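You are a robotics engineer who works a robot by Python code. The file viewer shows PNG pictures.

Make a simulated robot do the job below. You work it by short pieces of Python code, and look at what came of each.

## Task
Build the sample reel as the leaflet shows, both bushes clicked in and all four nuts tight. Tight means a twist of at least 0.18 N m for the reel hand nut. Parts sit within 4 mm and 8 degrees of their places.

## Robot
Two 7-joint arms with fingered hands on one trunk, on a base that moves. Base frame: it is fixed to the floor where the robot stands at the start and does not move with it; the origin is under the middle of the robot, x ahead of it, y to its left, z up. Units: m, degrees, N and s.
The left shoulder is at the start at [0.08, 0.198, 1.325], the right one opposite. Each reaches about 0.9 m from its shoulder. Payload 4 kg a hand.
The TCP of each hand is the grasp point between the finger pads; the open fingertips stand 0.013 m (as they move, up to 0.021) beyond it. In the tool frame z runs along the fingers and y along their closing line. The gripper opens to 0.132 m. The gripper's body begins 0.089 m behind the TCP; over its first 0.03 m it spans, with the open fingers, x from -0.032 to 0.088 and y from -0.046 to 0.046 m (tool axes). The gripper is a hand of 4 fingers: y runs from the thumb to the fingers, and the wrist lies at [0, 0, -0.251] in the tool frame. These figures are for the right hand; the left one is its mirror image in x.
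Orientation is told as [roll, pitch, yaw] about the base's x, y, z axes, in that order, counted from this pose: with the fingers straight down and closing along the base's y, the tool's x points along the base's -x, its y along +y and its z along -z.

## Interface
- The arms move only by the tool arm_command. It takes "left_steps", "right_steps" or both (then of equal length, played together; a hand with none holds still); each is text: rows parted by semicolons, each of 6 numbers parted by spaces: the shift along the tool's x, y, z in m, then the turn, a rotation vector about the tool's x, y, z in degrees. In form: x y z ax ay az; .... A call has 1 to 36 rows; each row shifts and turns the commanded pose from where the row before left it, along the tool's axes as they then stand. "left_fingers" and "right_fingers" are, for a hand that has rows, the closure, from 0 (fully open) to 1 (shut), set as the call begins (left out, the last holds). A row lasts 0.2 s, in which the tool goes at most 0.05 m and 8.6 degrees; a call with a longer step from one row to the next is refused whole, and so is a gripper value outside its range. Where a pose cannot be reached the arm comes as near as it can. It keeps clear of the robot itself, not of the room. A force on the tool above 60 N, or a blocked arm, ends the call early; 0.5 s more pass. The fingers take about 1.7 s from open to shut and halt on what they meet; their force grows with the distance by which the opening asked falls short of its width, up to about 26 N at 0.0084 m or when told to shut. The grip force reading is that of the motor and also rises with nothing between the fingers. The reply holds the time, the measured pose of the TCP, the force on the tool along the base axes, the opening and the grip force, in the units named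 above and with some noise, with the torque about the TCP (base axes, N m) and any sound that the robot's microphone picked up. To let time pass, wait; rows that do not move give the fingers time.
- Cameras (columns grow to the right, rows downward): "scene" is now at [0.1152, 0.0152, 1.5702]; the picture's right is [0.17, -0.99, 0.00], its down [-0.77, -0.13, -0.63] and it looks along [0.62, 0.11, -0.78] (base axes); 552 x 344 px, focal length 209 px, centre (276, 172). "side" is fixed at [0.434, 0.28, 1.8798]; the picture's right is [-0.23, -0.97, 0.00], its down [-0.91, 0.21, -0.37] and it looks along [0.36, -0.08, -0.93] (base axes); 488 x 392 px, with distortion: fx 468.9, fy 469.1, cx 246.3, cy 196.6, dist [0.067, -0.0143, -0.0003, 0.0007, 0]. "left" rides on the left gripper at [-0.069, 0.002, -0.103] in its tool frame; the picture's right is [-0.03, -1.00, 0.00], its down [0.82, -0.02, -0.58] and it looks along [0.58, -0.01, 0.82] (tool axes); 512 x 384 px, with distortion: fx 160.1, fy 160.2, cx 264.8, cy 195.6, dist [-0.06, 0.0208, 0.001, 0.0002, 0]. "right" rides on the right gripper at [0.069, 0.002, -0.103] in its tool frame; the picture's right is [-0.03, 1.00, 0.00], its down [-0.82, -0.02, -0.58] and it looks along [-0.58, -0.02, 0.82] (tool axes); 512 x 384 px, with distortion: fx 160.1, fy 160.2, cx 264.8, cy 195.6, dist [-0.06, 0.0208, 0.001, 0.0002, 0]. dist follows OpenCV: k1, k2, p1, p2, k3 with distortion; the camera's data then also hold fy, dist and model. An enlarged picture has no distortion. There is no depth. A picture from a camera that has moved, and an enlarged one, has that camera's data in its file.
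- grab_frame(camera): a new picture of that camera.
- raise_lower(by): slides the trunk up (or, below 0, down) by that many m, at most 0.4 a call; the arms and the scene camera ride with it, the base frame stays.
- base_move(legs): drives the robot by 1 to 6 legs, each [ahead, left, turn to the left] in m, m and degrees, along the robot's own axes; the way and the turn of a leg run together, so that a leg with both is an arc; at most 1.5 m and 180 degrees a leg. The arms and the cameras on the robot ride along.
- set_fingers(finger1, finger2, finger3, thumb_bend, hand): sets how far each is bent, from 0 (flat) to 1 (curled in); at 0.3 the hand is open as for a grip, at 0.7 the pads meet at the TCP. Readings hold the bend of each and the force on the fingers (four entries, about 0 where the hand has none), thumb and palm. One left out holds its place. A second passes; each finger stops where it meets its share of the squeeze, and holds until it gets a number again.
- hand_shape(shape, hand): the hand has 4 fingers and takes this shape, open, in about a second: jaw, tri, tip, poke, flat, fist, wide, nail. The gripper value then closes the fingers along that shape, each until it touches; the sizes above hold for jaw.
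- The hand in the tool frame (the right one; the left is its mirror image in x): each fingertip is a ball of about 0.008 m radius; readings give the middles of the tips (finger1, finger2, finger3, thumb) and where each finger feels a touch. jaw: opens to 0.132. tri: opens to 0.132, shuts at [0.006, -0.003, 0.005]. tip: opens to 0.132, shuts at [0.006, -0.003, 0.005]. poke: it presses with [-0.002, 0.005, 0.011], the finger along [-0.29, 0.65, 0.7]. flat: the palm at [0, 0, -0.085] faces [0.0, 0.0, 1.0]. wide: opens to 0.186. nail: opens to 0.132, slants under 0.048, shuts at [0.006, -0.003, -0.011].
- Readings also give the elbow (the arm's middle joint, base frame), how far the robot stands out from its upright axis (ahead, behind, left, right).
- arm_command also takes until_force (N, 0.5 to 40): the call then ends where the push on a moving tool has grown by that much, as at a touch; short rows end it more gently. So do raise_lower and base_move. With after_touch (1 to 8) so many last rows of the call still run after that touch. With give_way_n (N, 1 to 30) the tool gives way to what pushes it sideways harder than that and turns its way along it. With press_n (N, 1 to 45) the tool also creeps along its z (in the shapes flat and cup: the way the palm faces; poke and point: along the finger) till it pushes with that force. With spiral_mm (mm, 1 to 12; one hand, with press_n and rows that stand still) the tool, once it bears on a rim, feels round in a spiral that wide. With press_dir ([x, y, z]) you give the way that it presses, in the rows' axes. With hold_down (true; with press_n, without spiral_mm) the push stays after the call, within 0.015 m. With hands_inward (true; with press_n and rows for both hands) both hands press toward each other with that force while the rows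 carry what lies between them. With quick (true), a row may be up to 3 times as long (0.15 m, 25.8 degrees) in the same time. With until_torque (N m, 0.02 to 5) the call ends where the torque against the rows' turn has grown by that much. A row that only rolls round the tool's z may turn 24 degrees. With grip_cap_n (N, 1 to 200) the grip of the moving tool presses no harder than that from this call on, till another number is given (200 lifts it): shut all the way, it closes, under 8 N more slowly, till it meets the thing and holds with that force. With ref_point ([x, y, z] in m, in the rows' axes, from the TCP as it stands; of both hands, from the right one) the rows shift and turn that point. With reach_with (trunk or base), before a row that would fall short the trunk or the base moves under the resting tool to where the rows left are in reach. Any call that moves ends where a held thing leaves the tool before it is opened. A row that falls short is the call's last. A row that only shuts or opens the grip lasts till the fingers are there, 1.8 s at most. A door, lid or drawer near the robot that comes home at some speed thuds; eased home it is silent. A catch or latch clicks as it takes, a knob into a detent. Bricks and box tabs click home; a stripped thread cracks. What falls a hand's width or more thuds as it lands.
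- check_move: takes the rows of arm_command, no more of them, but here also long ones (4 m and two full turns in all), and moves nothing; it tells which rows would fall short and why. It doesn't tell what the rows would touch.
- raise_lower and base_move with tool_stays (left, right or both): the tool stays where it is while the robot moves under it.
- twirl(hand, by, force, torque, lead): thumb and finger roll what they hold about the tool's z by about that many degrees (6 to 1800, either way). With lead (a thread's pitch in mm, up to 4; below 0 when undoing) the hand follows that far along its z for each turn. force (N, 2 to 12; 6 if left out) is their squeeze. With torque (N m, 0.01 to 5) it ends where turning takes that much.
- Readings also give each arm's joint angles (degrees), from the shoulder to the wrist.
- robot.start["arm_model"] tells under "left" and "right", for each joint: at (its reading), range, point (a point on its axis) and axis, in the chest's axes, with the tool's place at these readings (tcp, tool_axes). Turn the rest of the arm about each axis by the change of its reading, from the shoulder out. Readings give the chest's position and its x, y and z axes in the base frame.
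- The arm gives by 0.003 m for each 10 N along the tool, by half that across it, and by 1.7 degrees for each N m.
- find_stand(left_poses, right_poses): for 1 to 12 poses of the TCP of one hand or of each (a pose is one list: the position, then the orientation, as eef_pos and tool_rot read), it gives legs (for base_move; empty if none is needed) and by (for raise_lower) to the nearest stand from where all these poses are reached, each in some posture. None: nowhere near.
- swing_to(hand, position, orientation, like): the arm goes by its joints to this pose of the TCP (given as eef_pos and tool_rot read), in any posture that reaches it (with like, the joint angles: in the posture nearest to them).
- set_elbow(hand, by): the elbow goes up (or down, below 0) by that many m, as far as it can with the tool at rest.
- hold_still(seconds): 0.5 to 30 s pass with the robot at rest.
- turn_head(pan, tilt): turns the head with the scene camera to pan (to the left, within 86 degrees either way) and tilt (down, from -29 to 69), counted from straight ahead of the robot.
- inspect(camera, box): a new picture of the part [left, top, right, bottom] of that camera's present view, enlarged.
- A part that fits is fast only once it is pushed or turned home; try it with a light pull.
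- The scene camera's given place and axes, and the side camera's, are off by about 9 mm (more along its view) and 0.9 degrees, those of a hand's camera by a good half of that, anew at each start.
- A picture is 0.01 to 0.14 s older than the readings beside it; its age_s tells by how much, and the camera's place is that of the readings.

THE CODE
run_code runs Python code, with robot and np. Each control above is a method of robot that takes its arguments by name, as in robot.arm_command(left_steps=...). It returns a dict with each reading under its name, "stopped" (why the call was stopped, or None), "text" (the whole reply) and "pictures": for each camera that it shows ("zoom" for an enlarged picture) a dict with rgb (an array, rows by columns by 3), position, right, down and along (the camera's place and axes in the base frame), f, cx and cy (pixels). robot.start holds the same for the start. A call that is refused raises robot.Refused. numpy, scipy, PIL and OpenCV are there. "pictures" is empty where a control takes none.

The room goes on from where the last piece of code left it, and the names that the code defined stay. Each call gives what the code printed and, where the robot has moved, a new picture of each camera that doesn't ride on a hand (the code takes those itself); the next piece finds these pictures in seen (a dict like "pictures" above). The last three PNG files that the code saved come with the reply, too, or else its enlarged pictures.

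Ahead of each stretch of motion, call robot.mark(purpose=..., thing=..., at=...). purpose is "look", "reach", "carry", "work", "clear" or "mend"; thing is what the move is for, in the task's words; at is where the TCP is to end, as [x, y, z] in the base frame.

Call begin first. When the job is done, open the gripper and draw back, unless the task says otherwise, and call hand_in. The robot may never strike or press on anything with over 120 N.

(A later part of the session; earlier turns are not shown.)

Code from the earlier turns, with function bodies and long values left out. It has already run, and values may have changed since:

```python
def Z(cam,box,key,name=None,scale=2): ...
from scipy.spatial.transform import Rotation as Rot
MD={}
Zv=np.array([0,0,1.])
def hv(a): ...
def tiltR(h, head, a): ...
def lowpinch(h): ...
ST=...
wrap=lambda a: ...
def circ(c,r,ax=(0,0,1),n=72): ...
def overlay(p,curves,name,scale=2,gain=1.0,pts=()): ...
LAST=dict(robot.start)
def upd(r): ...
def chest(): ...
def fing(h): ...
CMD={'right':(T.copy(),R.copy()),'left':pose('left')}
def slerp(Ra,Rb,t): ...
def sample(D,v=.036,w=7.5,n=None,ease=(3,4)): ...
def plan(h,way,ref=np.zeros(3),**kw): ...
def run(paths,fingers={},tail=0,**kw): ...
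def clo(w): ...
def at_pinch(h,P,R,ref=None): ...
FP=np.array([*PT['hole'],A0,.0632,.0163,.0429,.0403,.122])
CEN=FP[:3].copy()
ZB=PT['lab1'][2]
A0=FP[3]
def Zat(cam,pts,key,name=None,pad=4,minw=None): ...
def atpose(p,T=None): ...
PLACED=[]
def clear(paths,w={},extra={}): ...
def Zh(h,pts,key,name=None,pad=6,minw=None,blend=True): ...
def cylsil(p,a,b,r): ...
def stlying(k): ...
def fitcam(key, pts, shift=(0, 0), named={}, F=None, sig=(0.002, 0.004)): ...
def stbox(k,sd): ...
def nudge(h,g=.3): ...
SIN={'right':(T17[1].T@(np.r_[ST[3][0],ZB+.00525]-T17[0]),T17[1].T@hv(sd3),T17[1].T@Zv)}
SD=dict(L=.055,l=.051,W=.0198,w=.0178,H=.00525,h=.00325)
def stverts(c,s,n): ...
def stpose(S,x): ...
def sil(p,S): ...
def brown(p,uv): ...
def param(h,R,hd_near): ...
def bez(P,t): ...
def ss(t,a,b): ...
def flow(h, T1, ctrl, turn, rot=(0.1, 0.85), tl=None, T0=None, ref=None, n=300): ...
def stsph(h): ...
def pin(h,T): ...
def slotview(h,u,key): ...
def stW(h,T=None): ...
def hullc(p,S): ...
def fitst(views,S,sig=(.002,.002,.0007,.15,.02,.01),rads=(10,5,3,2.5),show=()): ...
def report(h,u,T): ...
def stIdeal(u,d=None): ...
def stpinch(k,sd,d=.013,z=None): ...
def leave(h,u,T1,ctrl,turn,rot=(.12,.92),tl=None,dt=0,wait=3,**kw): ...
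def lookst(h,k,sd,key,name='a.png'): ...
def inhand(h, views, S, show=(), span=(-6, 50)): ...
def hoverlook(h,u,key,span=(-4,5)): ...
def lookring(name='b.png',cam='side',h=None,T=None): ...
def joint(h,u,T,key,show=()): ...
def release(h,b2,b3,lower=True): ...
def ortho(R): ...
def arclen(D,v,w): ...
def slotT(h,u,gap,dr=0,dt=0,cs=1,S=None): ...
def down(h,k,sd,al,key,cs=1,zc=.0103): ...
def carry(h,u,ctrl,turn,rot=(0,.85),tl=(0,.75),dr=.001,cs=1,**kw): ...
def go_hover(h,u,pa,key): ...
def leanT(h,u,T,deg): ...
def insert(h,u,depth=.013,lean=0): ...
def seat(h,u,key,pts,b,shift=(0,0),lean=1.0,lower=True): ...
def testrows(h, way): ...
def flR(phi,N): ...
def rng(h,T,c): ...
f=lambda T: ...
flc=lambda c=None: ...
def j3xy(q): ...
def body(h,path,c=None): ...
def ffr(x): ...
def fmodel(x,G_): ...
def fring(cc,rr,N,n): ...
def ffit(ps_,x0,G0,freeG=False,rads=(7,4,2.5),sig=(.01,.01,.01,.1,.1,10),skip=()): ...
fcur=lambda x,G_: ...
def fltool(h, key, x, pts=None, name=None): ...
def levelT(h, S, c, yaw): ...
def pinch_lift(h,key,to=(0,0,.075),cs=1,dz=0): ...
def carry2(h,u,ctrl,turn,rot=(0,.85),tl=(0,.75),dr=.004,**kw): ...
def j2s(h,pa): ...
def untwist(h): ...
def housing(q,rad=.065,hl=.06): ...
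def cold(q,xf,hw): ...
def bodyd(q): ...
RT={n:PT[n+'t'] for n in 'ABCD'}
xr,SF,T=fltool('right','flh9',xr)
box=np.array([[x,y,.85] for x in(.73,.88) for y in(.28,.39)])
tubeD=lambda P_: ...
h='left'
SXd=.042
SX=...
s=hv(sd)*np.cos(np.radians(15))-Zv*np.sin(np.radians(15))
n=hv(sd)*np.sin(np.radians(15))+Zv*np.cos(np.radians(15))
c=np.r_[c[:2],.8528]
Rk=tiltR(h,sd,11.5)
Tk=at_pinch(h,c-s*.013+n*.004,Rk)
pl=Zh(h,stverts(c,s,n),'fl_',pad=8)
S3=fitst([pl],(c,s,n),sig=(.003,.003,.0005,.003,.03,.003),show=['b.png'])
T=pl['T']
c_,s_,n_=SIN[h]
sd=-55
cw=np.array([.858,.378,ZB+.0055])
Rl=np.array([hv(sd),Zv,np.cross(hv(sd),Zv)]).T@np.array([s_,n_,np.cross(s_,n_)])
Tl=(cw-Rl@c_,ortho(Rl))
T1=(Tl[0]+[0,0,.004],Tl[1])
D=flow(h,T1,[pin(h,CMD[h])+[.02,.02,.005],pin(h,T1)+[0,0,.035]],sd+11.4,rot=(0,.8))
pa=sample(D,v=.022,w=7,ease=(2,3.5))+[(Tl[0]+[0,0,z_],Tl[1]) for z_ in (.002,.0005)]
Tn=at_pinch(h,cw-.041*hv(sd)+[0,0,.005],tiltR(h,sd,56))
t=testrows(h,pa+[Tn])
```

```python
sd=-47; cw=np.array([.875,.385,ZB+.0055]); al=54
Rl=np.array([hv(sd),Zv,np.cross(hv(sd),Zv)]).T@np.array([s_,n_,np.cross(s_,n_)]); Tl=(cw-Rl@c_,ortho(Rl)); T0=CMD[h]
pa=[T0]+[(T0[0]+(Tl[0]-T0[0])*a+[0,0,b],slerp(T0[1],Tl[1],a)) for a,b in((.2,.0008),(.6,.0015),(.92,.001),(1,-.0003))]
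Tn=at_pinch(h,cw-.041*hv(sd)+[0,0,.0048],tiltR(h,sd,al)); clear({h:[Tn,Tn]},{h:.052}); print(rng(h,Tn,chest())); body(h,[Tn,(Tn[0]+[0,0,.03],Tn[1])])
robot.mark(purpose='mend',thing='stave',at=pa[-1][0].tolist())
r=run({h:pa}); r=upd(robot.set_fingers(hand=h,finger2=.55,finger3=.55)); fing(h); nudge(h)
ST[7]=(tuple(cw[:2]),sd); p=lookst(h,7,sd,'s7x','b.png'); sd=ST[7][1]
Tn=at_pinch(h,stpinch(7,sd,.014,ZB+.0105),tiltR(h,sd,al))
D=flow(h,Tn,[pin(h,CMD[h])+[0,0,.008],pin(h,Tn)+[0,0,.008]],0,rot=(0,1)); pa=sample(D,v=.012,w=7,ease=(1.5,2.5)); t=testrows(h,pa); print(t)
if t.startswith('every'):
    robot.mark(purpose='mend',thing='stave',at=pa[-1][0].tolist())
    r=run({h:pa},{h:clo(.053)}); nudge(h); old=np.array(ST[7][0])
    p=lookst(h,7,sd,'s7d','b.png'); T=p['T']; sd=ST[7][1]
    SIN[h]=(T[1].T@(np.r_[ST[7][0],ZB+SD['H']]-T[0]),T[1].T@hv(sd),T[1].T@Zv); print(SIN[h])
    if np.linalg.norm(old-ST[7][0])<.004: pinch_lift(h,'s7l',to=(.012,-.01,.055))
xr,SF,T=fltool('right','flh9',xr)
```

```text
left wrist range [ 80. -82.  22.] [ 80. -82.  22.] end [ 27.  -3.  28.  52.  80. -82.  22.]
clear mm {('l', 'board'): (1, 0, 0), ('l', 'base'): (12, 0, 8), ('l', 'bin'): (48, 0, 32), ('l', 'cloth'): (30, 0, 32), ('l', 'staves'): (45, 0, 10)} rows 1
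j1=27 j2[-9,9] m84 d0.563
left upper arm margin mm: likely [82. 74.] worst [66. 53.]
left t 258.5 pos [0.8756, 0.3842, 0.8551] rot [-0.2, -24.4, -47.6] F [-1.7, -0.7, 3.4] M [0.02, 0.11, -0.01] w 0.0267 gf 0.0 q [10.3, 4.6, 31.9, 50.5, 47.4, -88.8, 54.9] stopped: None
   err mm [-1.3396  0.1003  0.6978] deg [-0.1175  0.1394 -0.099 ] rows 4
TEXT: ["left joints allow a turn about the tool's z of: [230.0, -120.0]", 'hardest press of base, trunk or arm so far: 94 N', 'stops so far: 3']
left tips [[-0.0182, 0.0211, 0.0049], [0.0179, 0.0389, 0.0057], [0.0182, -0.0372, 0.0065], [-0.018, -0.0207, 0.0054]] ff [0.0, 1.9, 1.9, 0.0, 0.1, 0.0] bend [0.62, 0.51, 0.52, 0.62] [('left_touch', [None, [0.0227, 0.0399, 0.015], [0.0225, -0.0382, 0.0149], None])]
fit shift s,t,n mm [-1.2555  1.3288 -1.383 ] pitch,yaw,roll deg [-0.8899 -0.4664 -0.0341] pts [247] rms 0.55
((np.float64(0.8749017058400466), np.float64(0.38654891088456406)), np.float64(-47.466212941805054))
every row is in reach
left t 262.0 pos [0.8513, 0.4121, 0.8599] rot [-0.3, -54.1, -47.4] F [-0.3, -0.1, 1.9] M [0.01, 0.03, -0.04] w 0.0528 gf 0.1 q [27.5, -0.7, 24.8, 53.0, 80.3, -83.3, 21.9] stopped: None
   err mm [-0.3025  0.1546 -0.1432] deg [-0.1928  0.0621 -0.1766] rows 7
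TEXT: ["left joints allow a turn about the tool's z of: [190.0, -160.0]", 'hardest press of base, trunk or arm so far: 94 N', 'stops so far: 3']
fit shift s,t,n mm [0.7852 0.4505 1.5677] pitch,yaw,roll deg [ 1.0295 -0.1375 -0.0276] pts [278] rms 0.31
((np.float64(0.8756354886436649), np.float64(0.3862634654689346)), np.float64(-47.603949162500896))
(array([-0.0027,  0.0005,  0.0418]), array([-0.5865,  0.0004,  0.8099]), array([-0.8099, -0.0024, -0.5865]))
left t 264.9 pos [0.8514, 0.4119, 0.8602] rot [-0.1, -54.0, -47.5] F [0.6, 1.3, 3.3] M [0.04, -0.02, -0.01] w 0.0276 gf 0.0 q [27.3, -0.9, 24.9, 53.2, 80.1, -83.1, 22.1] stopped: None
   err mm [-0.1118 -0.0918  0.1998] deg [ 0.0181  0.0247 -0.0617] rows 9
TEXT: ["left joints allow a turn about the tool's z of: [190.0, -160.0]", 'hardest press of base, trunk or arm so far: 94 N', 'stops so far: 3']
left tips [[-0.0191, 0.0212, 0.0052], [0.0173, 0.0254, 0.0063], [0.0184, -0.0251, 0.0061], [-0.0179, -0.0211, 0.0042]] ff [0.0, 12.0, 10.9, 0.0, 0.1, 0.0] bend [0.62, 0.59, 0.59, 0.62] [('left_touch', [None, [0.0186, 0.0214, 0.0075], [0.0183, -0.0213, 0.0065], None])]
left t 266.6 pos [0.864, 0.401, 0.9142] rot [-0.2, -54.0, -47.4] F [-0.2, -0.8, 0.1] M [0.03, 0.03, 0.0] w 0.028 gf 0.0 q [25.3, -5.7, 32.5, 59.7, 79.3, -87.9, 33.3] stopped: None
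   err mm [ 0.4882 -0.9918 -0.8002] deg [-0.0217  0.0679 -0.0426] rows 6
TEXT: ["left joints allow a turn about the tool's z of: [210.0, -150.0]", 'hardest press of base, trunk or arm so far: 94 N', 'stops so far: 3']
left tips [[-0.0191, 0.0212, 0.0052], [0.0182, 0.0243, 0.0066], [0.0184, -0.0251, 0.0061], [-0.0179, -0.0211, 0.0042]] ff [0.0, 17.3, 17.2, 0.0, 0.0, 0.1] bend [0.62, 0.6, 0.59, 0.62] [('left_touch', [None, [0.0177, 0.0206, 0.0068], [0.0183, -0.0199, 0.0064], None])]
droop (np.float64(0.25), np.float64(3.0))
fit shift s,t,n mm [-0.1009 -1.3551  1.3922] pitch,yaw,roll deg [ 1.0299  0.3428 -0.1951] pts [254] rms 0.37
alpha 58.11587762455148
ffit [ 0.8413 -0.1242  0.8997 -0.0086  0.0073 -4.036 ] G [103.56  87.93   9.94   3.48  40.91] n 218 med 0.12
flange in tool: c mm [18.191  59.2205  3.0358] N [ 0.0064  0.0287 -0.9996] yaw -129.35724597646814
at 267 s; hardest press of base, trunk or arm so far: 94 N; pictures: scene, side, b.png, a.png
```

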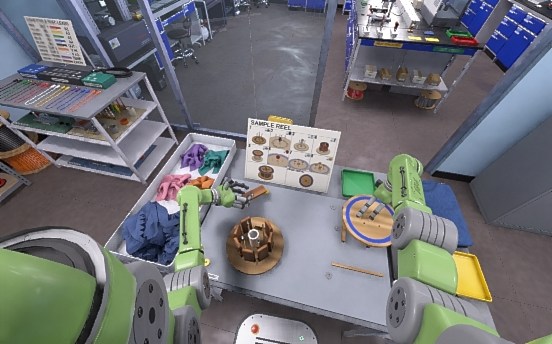

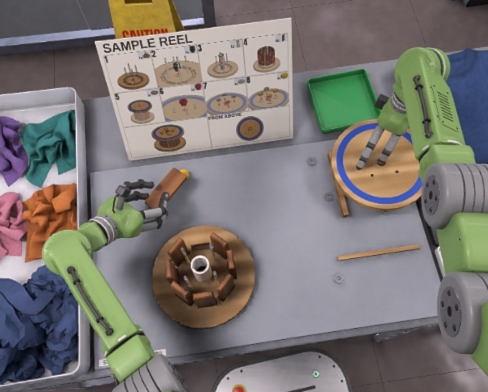

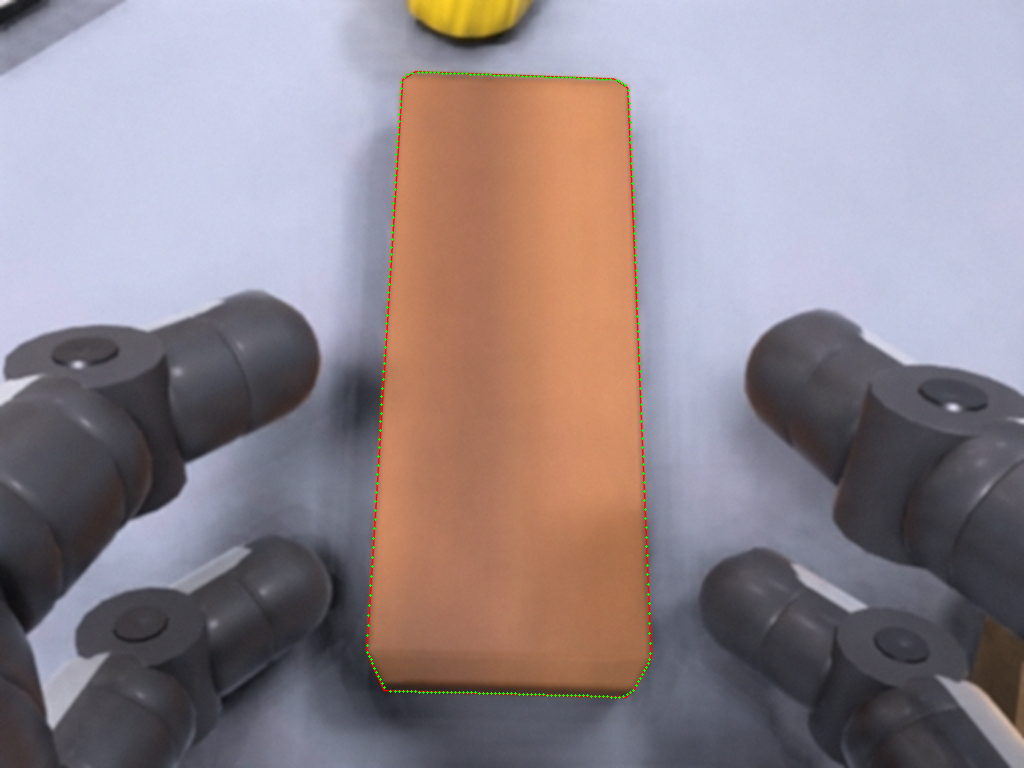

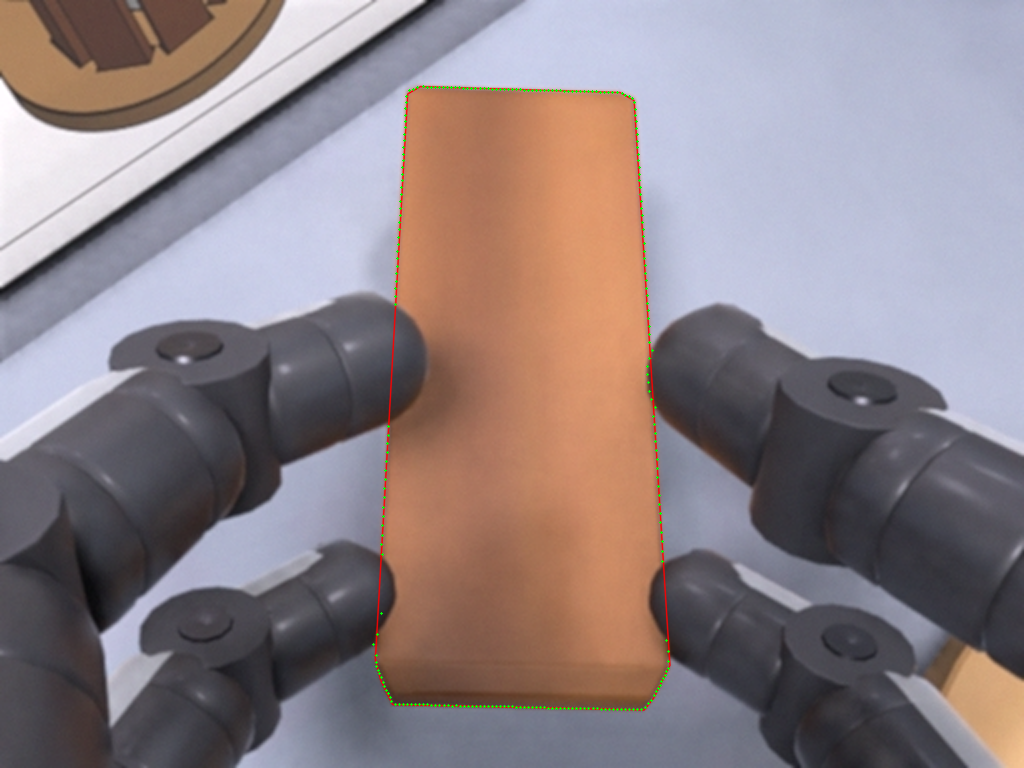

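```python
u=A0
pa,ok=carry2(h,u,[[.86,.40,.97],[.85,.34,.995]],wrap(u+47.4),rot=(0.05,.8),tl=(0.03,.82),v=.028,w=7.5); print(rng(h,pa[-1],chest()))
Q=np.array([(T_[0]+stsph(h)[:,:3]@T_[1].T) for T_ in pa]); print('lowest',np.round(Q[...,2].min(1),3))
if ok and Q[...,2].min()>.858:
    robot.mark(purpose='mend',thing='stave',at=pa[-1][0].tolist())
    r=run({h:pa}); fing(h); nudge(h); p=hoverlook(h,u,'s7h',span=(-3.5,5)); lookring(cam='scene',h=h,T=p['T'])
```

```text
left wrist range [  49. -149.   32.] [ 79. -87. 154.] end [  -7.   29.   43.    8.   60. -145.  151.]
clear mm {('l', 'board'): (27, 18, 48), ('l', 'rods'): (30, 18, 0), ('l', 'base'): (11, 18, 48), ('l', 'staves'): (5, 18, 0)} rows 18
left upper arm margin mm: likely [ 74.  74.  74.  75.  72.  75.  76.  85.  89.  99. 106. 118. 135. 151. 168. 183. 179. 176. 168.] worst [ 56.  57.  45.  34.  28.  24.  30.  40.  50.  69.  89. 110. 126. 147. 168. 180. 176. 168. 168.]
every row is in reach
j1=-7 j2[26,29] m19 d0.599
lowest [0.887 0.893 0.906 0.918 0.921 0.92  0.917 0.913 0.908 0.904 0.899 0.894 0.89  0.886 0.883 0.879 0.874 0.868 0.865]
left t 271.3 pos [0.7732, 0.3213, 0.9523] rot [-0.7, 31.9, -4.2] F [0.2, 0.0, -0.6] M [0.0, -0.01, -0.01] w 0.0278 gf 0.1 q [-7.0, 26.5, 50.3, 1.6, 57.8, -142.0, 148.8] stopped: None
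   err mm [ 0.5255 -1.6219  0.4908] deg [-0.2174  0.0346  0.1287] rows 18
TEXT: ["left joints allow a turn about the tool's z of: [340.0, -20.0]", 'hardest press of base, trunk or arm so far: 94 N', 'stops so far: 3']
left tips [[-0.0191, 0.0212, 0.0052], [0.0182, 0.0243, 0.0066], [0.0184, -0.0251, 0.0061], [-0.0179, -0.0211, 0.0042]] ff [0.0, 22.0, 22.0, 0.0, 0.1, 0.0] bend [0.62, 0.6, 0.6, 0.62] [('left_touch', [None, [0.018, 0.0202, 0.0061], [0.0179, -0.0209, 0.0062], None])]
droop (np.float64(0.12418912480063383), np.float64(-2.0))
fit shift s,t,n mm [-0.3385 -0.0282  1.3049] pitch,yaw,roll deg [ 0.7091 -0.0626  0.0758] pts [145, 135] rms 0.5
foot r,t,z mm [ 7.713  -1.6218 12.5847] lean out,side, twist deg [-1.2706  0.2398  0.0366]
alpha 56.825607464909616
at 271 s; hardest press of base, trunk or arm so far: 94 N; pictures: scene, side, a.png, b.png
```

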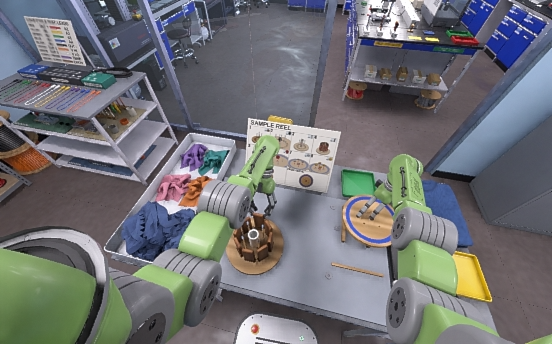

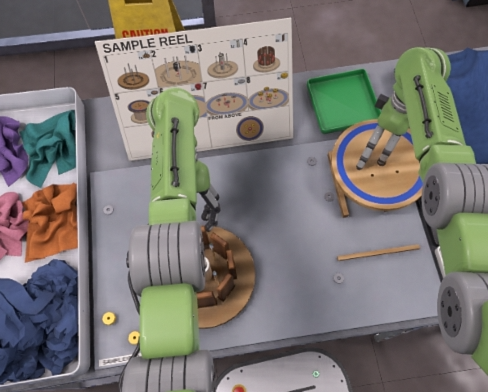

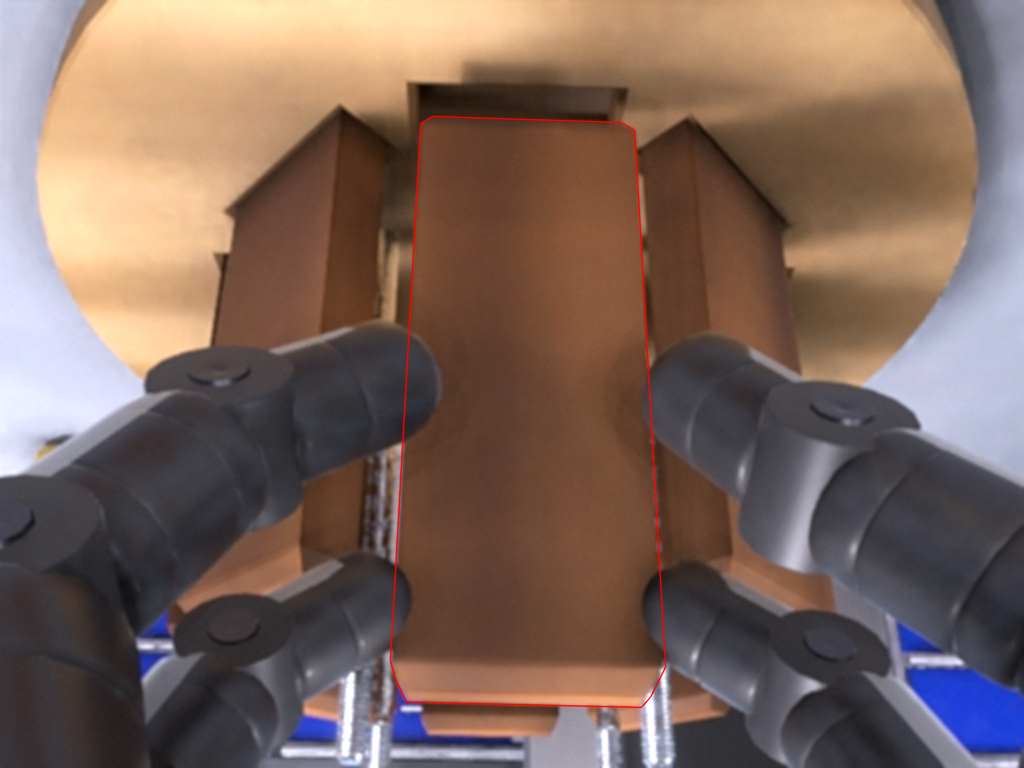

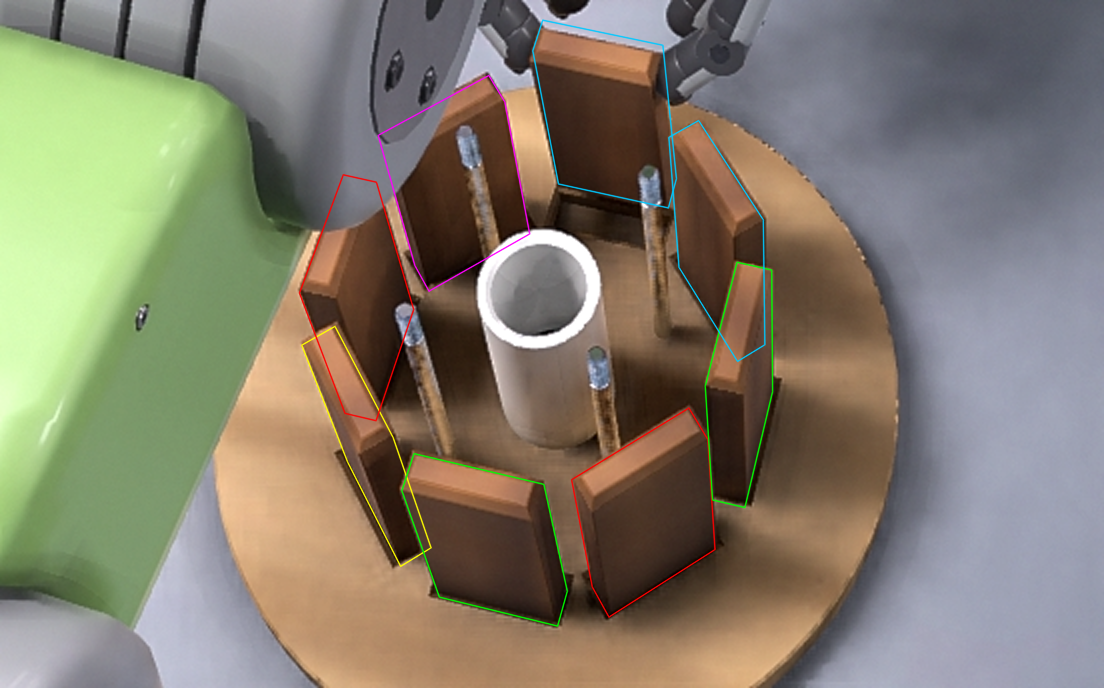

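```python
untwist(h)
pts=[(407,82),(630,88),(340,103),(223,210),(692,114),(793,226),(213,253),(797,268)]
q=fitcam('s7h',pts,(0,0)); T=(q['T'][0],ortho(q['T'][1])); report(h,u,T)
c,s,n=stW(h,T); foot=c+s*.055
Rr=Rot.from_rotvec(hv(u+90)*np.radians(-1.2)).as_matrix(); S0_=(foot-Rr@s*.055-hv(u)*.001,Rr@s,Rr@n)
p_=atpose(slotview(h,u,'s7hj'),T); c_=CEN+FP[4]*hv(u); ps=Zat('scene',[c_+[a,b,z] for a in(-.03,.03) for b in(-.03,.03) for z in(0,.12)],'s7hs')
S=fitst([p_,ps],S0_,sig=(.004,.003,.004,.1,.03,.02),rads=(5,4,3,2.5),show=['c.png','b.png'])
SIN[h]=(T[1].T@(S[0]-T[0]),T[1].T@S[1],T[1].T@S[2]); CMD[h]=T; report(h,u,T); print(SIN[h])
print(testrows(h,[CMD[h],leanT(h,u,slotT(h,u,.003),.5),leanT(h,u,slotT(h,u,-.013),.5)]),rng(h,leanT(h,u,slotT(h,u,-.013),.5),chest()))
```

```text
s7h [('k00', 1), ('k01', 3), ('k11', 0), ('k10', 1), ('k70', 2), ('k71', 3), ('k21', 1), ('k60', 3)]
  tool shift [-0.8231  0.2606 -1.0729]
  cam shift mm [-0.7887  0.1641 -1.1471] deg [ 0.0268  0.0381 -0.0371] rms px 0.705465869470968
foot r,t,z mm [ 6.8098 -1.3677 11.5237] lean out,side, twist deg [-1.2307  0.2165  0.0231]
fit shift s,t,n mm [0.3323 0.0225 1.9748] pitch,yaw,roll deg [ 0.6867 -0.0234  0.193 ] pts [153, 69] rms 0.51
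foot r,t,z mm [ 6.6333 -1.3701 11.281 ] lean out,side, twist deg [-1.7437  0.239  -0.1727]
(array([-0.0025, -0.0007,  0.0415]), array([-0.5546,  0.0051,  0.8321]), array([-0.8321, -0.0035, -0.5546]))
every row is in reach j1=-7 j2[30,34] m26 d0.615
at 271 s; hardest press of base, trunk or arm so far: 94 N; pictures: scene, side, c.png, b.png
```

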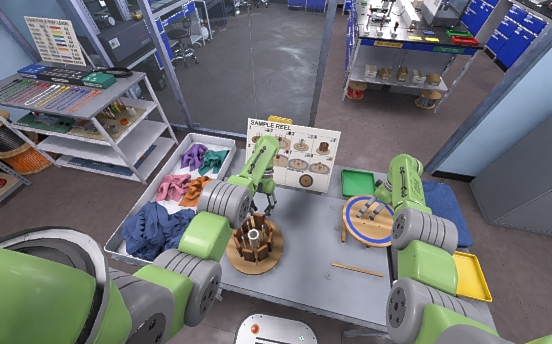

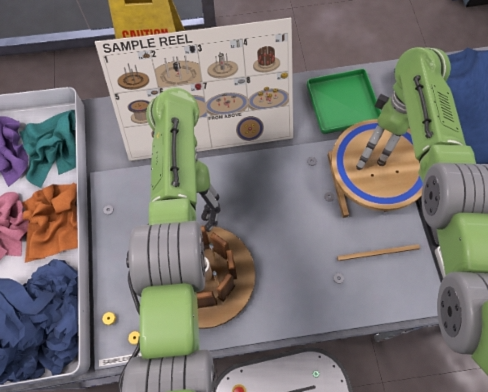

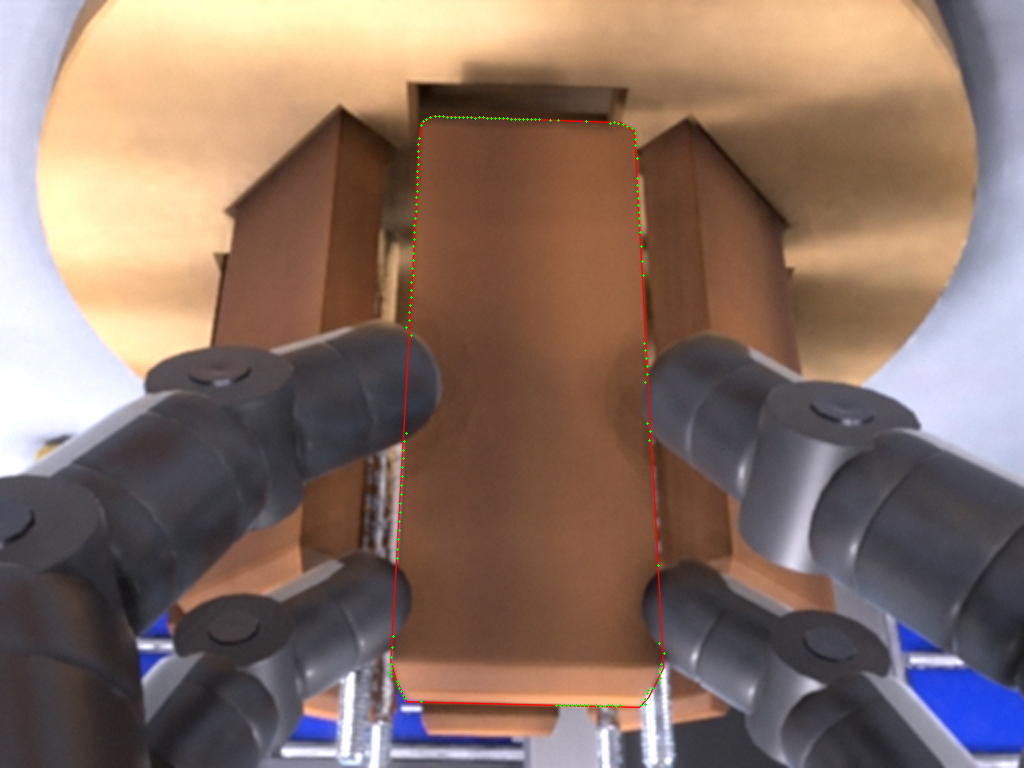

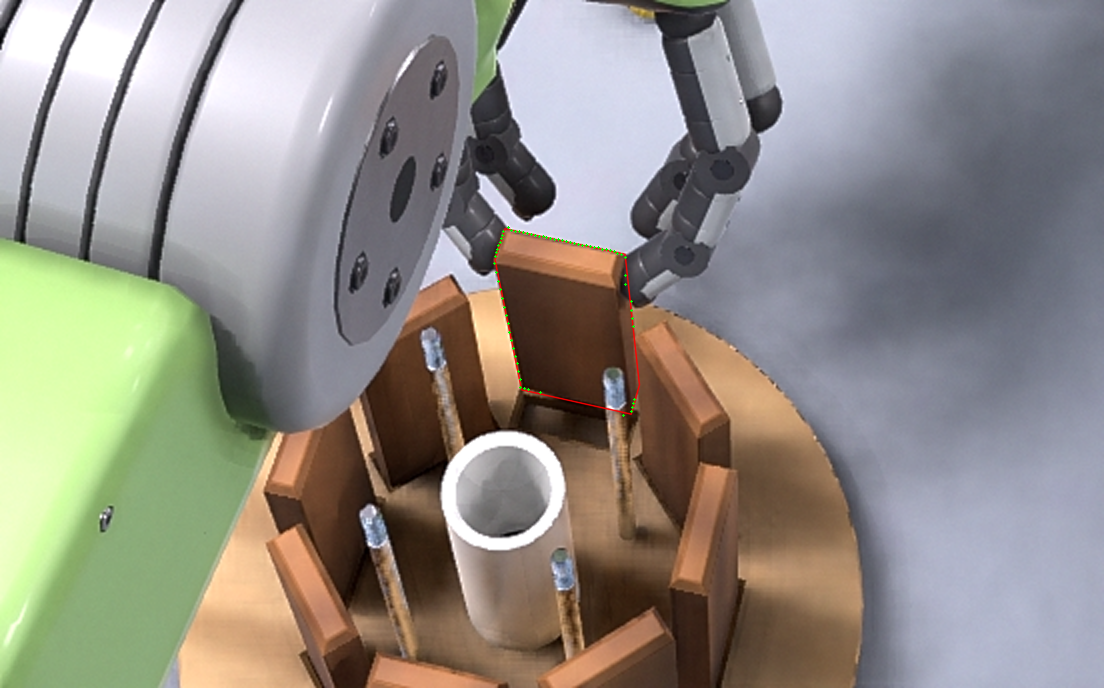

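```python
z=insert(h,u,lean=.7); print(z,chest())
if z<-.008: PLACED.append(u); release(h,.578,.578)
lookring(cam='scene',h=None if z<-.008 else h)
```

```text
left t 273.6 pos [0.7688, 0.3242, 0.9288] rot [-0.4, 34.3, -4.0] F [0.2, -1.3, 2.3] M [-0.01, 0.0, 0.01] w 0.028 gf 0.1 q [-7.0, 31.6, 39.6, 3.9, 56.5, -140.3, 147.5] stopped: stopped in row 8 (left hand): the force on the tool changed by as much as was asked; the commanded pose now lies on the row's line, as far along as the tool got
   err mm [-0.5645  0.9673  2.9401] deg [-0.047  -0.0828 -0.0796] rows 8
TEXT: ["left joints allow a turn about the tool's z of: [340.0, -20.0]", 'hardest press of base, trunk or arm so far: 94 N', 'stops so far: 3', "stopped in row 8 (left hand): the force on the tool changed by as much as was asked; the commanded pose now lies on the row's line, as far along as the tool got"]
left tips [[-0.0191, 0.0212, 0.0052], [0.0182, 0.0243, 0.0066], [0.0184, -0.0251, 0.0061], [-0.0179, -0.0211, 0.0042]] ff [0.1, 22.7, 23.2, 0.0, 0.0, 0.0] bend [0.62, 0.6, 0.6, 0.62] [('left_touch', [None, [0.0182, 0.0202, 0.006], [0.0175, -0.0204, 0.0055], None])]
foot r,t,z mm [  0.       0.     -11.3673] lean out,side, twist deg [ 0.7 -0.   0. ]
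-0.011367271150436675 [ 0.2907  0.1869  1.4155 -0.1   ]
left t 274.8 pos [0.7684, 0.3243, 0.9285] rot [-0.4, 34.2, -4.0] F [0.7, -0.4, 0.1] M [-0.02, -0.01, 0.01] w 0.0268 gf 0.3 q [-7.0, 31.5, 39.7, 3.9, 56.4, -140.2, 147.5] stopped: None
left tips [[-0.0191, 0.0212, 0.0052], [0.0179, 0.0298, 0.006], [0.0184, -0.0296, 0.0061], [-0.0179, -0.0211, 0.0042]] ff [0.0, 0.0, 0.1, 0.0, 0.1, 0.0] bend [0.62, 0.57, 0.57, 0.62] [('left_touch', [None, [0.0182, 0.0202, 0.006], [0.0175, -0.0204, 0.0055], None])]
at 275 s; hardest press of base, trunk or arm so far: 94 N; pictures: scene, side, a.png, b.png
```

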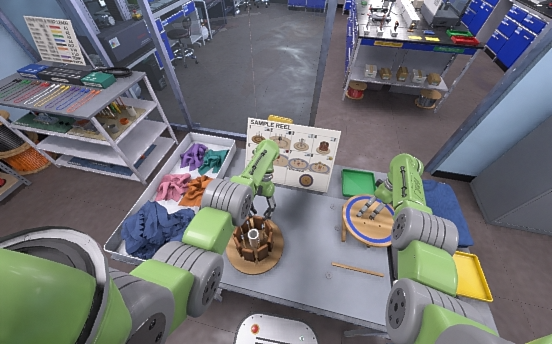

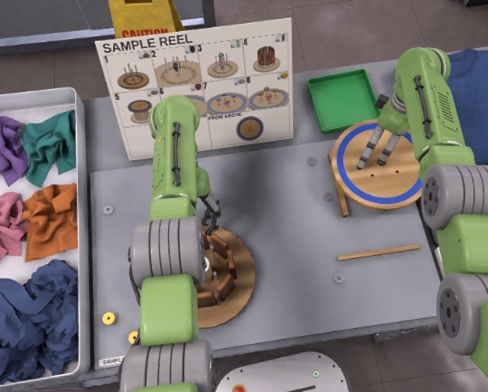

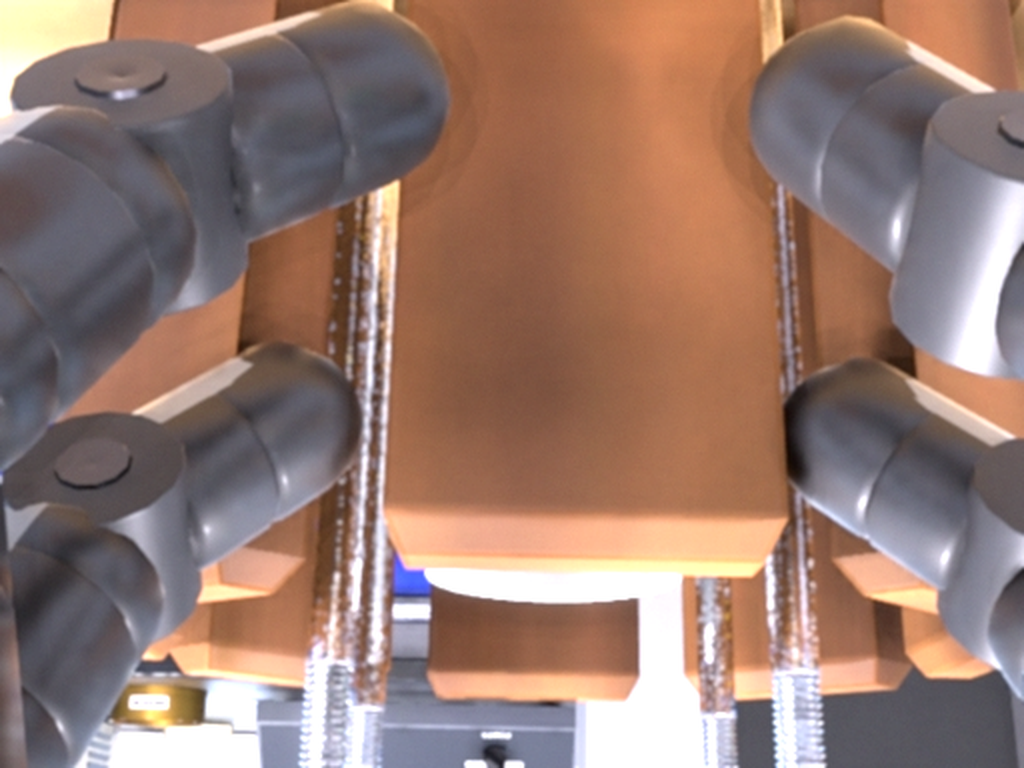

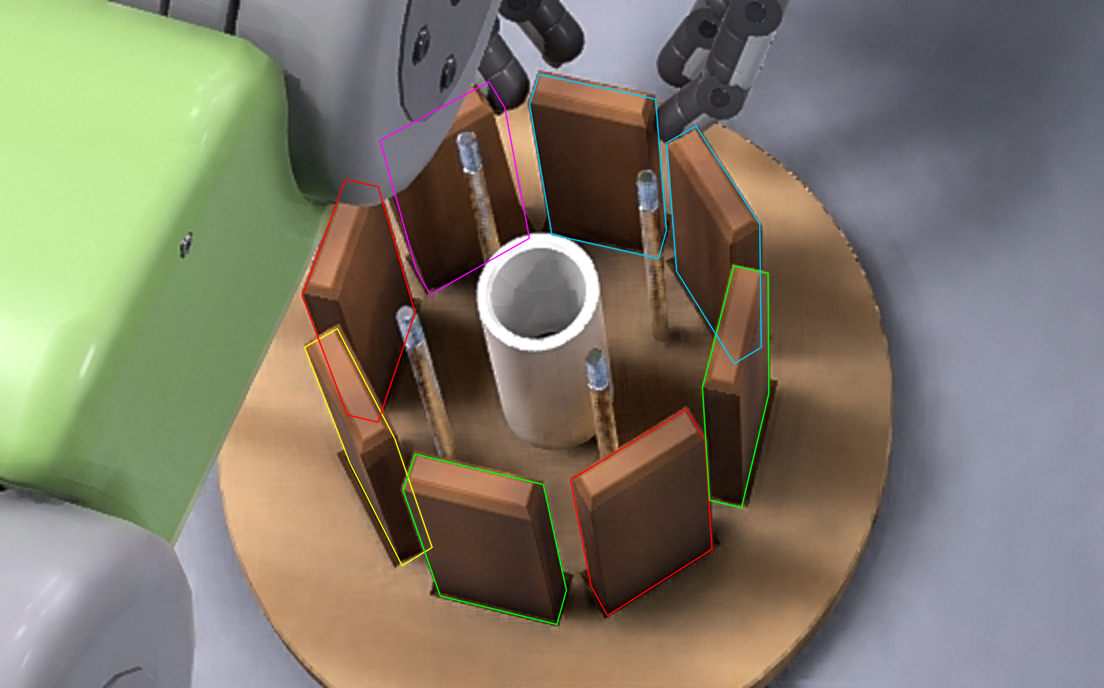

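```python
P0=pin(h,CMD[h]); h0,a0=param(h,CMD[h][1],-4); E0=tiltR(h,h0,a0).T@CMD[h][1]; Ut=hv(u+90)
pa=[CMD[h]]+[at_pinch(h,P0+hv(u)*a+Ut*b+Zv*z_,tiltR(h,h0,a0+t_)@E0) for a,b,z_,t_ in((0.0003,-.0013,0,0),(.002,-.0014,0,0),(.007,-.0014,0,.7),(.015,-.0014,0,2),(.025,-.0014,.001,4),(.034,-.0014,.002,6))]
t=testrows(h,pa); print(t,rng(h,pa[-1],chest()))
if t.startswith('every'):
    robot.mark(purpose='clear',thing='stave',at=pa[-1][0].tolist())
    r=run({h:pa}); nudge(h); lookring('b.png',cam='scene'); p=Z(h,[190,100,340,260],'rel','a.png')
```

```text
every row is in reach j1=-7 j2[34,39] m30 d0.618
left t 276.5 pos [0.8039, 0.3215, 0.9328] rot [-0.1, 28.3, -3.8] F [-0.1, 0.7, 0.3] M [-0.01, -0.01, -0.02] w 0.0268 gf 0.0 q [-7.0, 33.8, 35.0, 11.1, 54.5, -138.3, 146.2] stopped: None
   err mm [0.176  2.0101 1.4264] deg [ 0.1933 -0.099  -0.0276] rows 6
TEXT: ["left joints allow a turn about the tool's z of: [340.0, -30.0]", 'hardest press of base, trunk or arm so far: 94 N', 'stops so far: 3']
at 276 s; hardest press of base, trunk or arm so far: 94 N; pictures: scene, side, b.png, a.png
```

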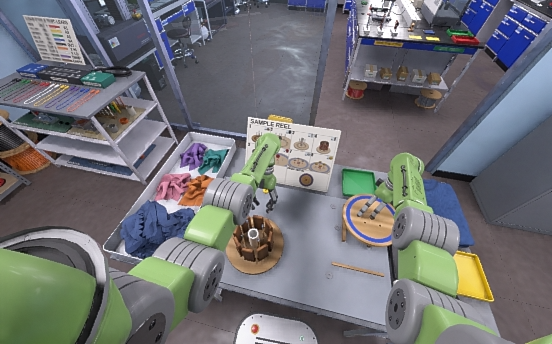

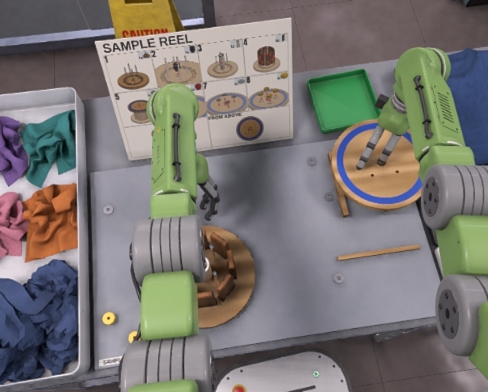

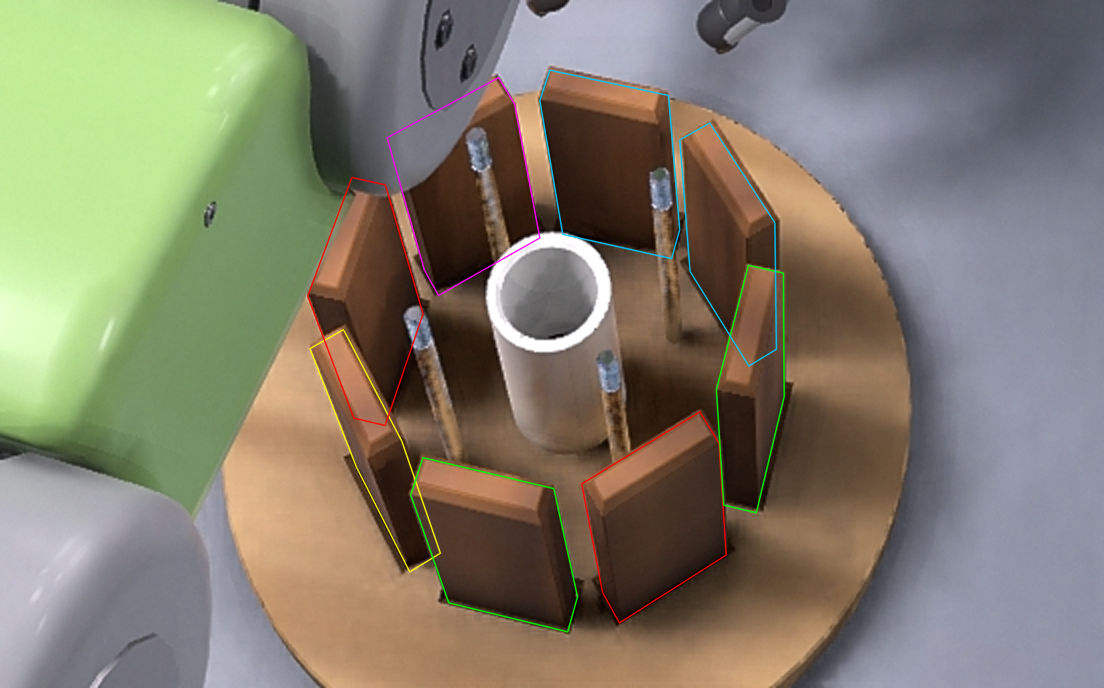

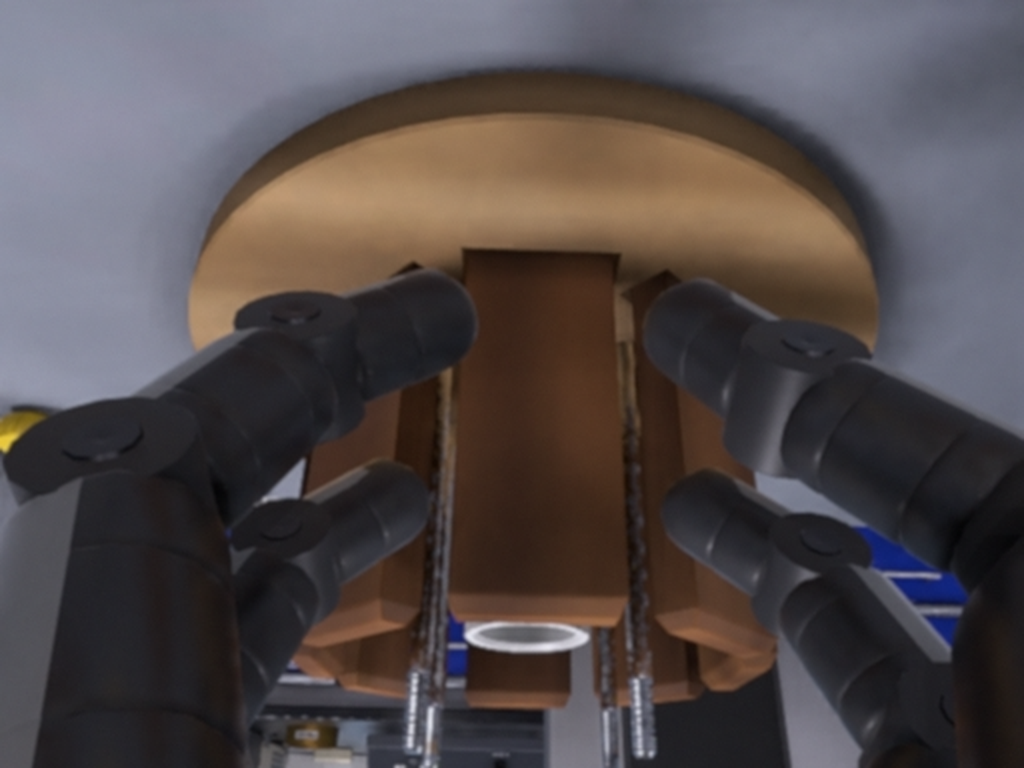

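```python
T1=(np.array([.80,.48,.90]),tiltR(h,40,-25)); print(rng(h,T1,chest()))
P0=pin(h,CMD[h]); D=flow(h,T1,[P0+[.02,.01,.01],np.array([.83,.42,.935])],44,rot=(.1,.95),tl=(0,.5))
pa=sample(D,v=.028,w=7,ease=(2,3.5))
clear({h:pa},{h:.09}); body(h,pa); t=testrows(h,pa); print(t); print([float(round(np.linalg.norm(T_[0]-.2514*T_[1][:,2]-chest()[:3]-MD[h]['pt'][1]),3)) for T_ in pa])
```

```text
j1=18 j2[27,32] m18 d0.609
left wrist range [  53. -138.  145.] [  56. -124.  157.] end [  18.   29.   38.   10.   53. -124.  155.]
clear mm {('l', 'board'): (47, 11, 14), ('l', 'bin'): (29, 11, 15), ('l', 'staves'): (34, 0, 0)} rows 11
left upper arm margin mm: likely [190. 191. 197. 204. 196. 193. 186. 186. 175. 169. 164. 164.] worst [187. 191. 194. 197. 196. 193. 186. 183. 171. 165. 161. 160.]
every row is in reach
[0.616, 0.617, 0.618, 0.617, 0.616, 0.616, 0.616, 0.615, 0.613, 0.61, 0.609, 0.609]
at 276 s; hardest press of base, trunk or arm so far: 94 N; pictures: scene, side
```

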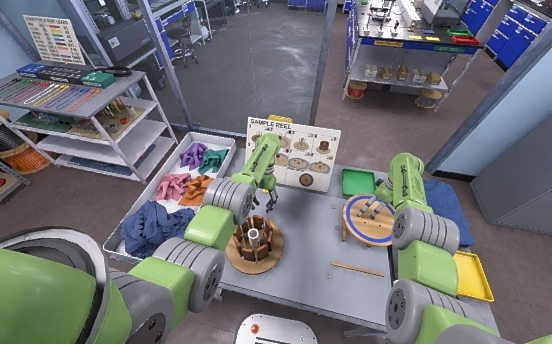

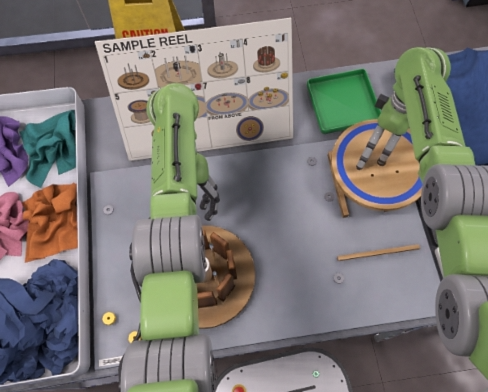

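```python
robot.mark(purpose='clear',thing='stave',at=pa[-1][0].tolist())
r=run({h:pa},{h:clo(.09)}); nudge(h); lookring('a.png')
pl=Zh('left',np.vstack([circ(CEN+[0,0,.15],.11,n=8),circ(CEN,.11,n=8)]),'rods_l'); overlay(pl,[circ(v,.003) for v in RT.values()]+[circ(CEN,.114)],'c.png',gain=1.1)
xr,SF,T=fltool('right','flh9',xr); fing('right')
```

```text
left t 279.8 pos [0.8008, 0.4812, 0.9015] rot [-0.1, 24.9, 39.9] F [-0.6, -0.4, 0.1] M [0.01, 0.0, -0.02] w 0.0875 gf 0.1 q [18.0, 27.8, 38.0, 11.8, 53.5, -125.3, 156.0] stopped: None
   err mm [0.8 1.2 1.5] deg [-0.0053 -0.1349 -0.0578] rows 11
TEXT: ["left joints allow a turn about the tool's z of: [340.0, -20.0]", 'hardest press of base, trunk or arm so far: 94 N', 'stops so far: 3']
ffit [ 0.8417 -0.1241  0.8992 -0.0104  0.0083 -4.0151] G [103.56  87.93   9.94   3.48  40.91] n 216 med 0.13
flange in tool: c mm [18.2215 59.2327  3.2537] N [ 0.0069  0.0307 -0.9995] yaw -129.37952754619917
right tips [[0.0174, 0.0545, 0.0063], [-0.0184, 0.1017, -0.0134], [-0.0188, -0.0554, 0.0063], [0.0178, -0.0605, 0.0053]] ff [11.5, 0.0, 4.6, 0.0, 6.3, 0.0] bend [0.42, 0.02, 0.41, 0.36] [('right_touch', [[0.0179, 0.0492, 0.0059], None, [-0.0159, -0.0496, 0.0052], [0.0183, -0.0556, 0.0046]])]
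at 280 s; hardest press of base, trunk or arm so far: 94 N; pictures: scene, side, a.png, c.png
```

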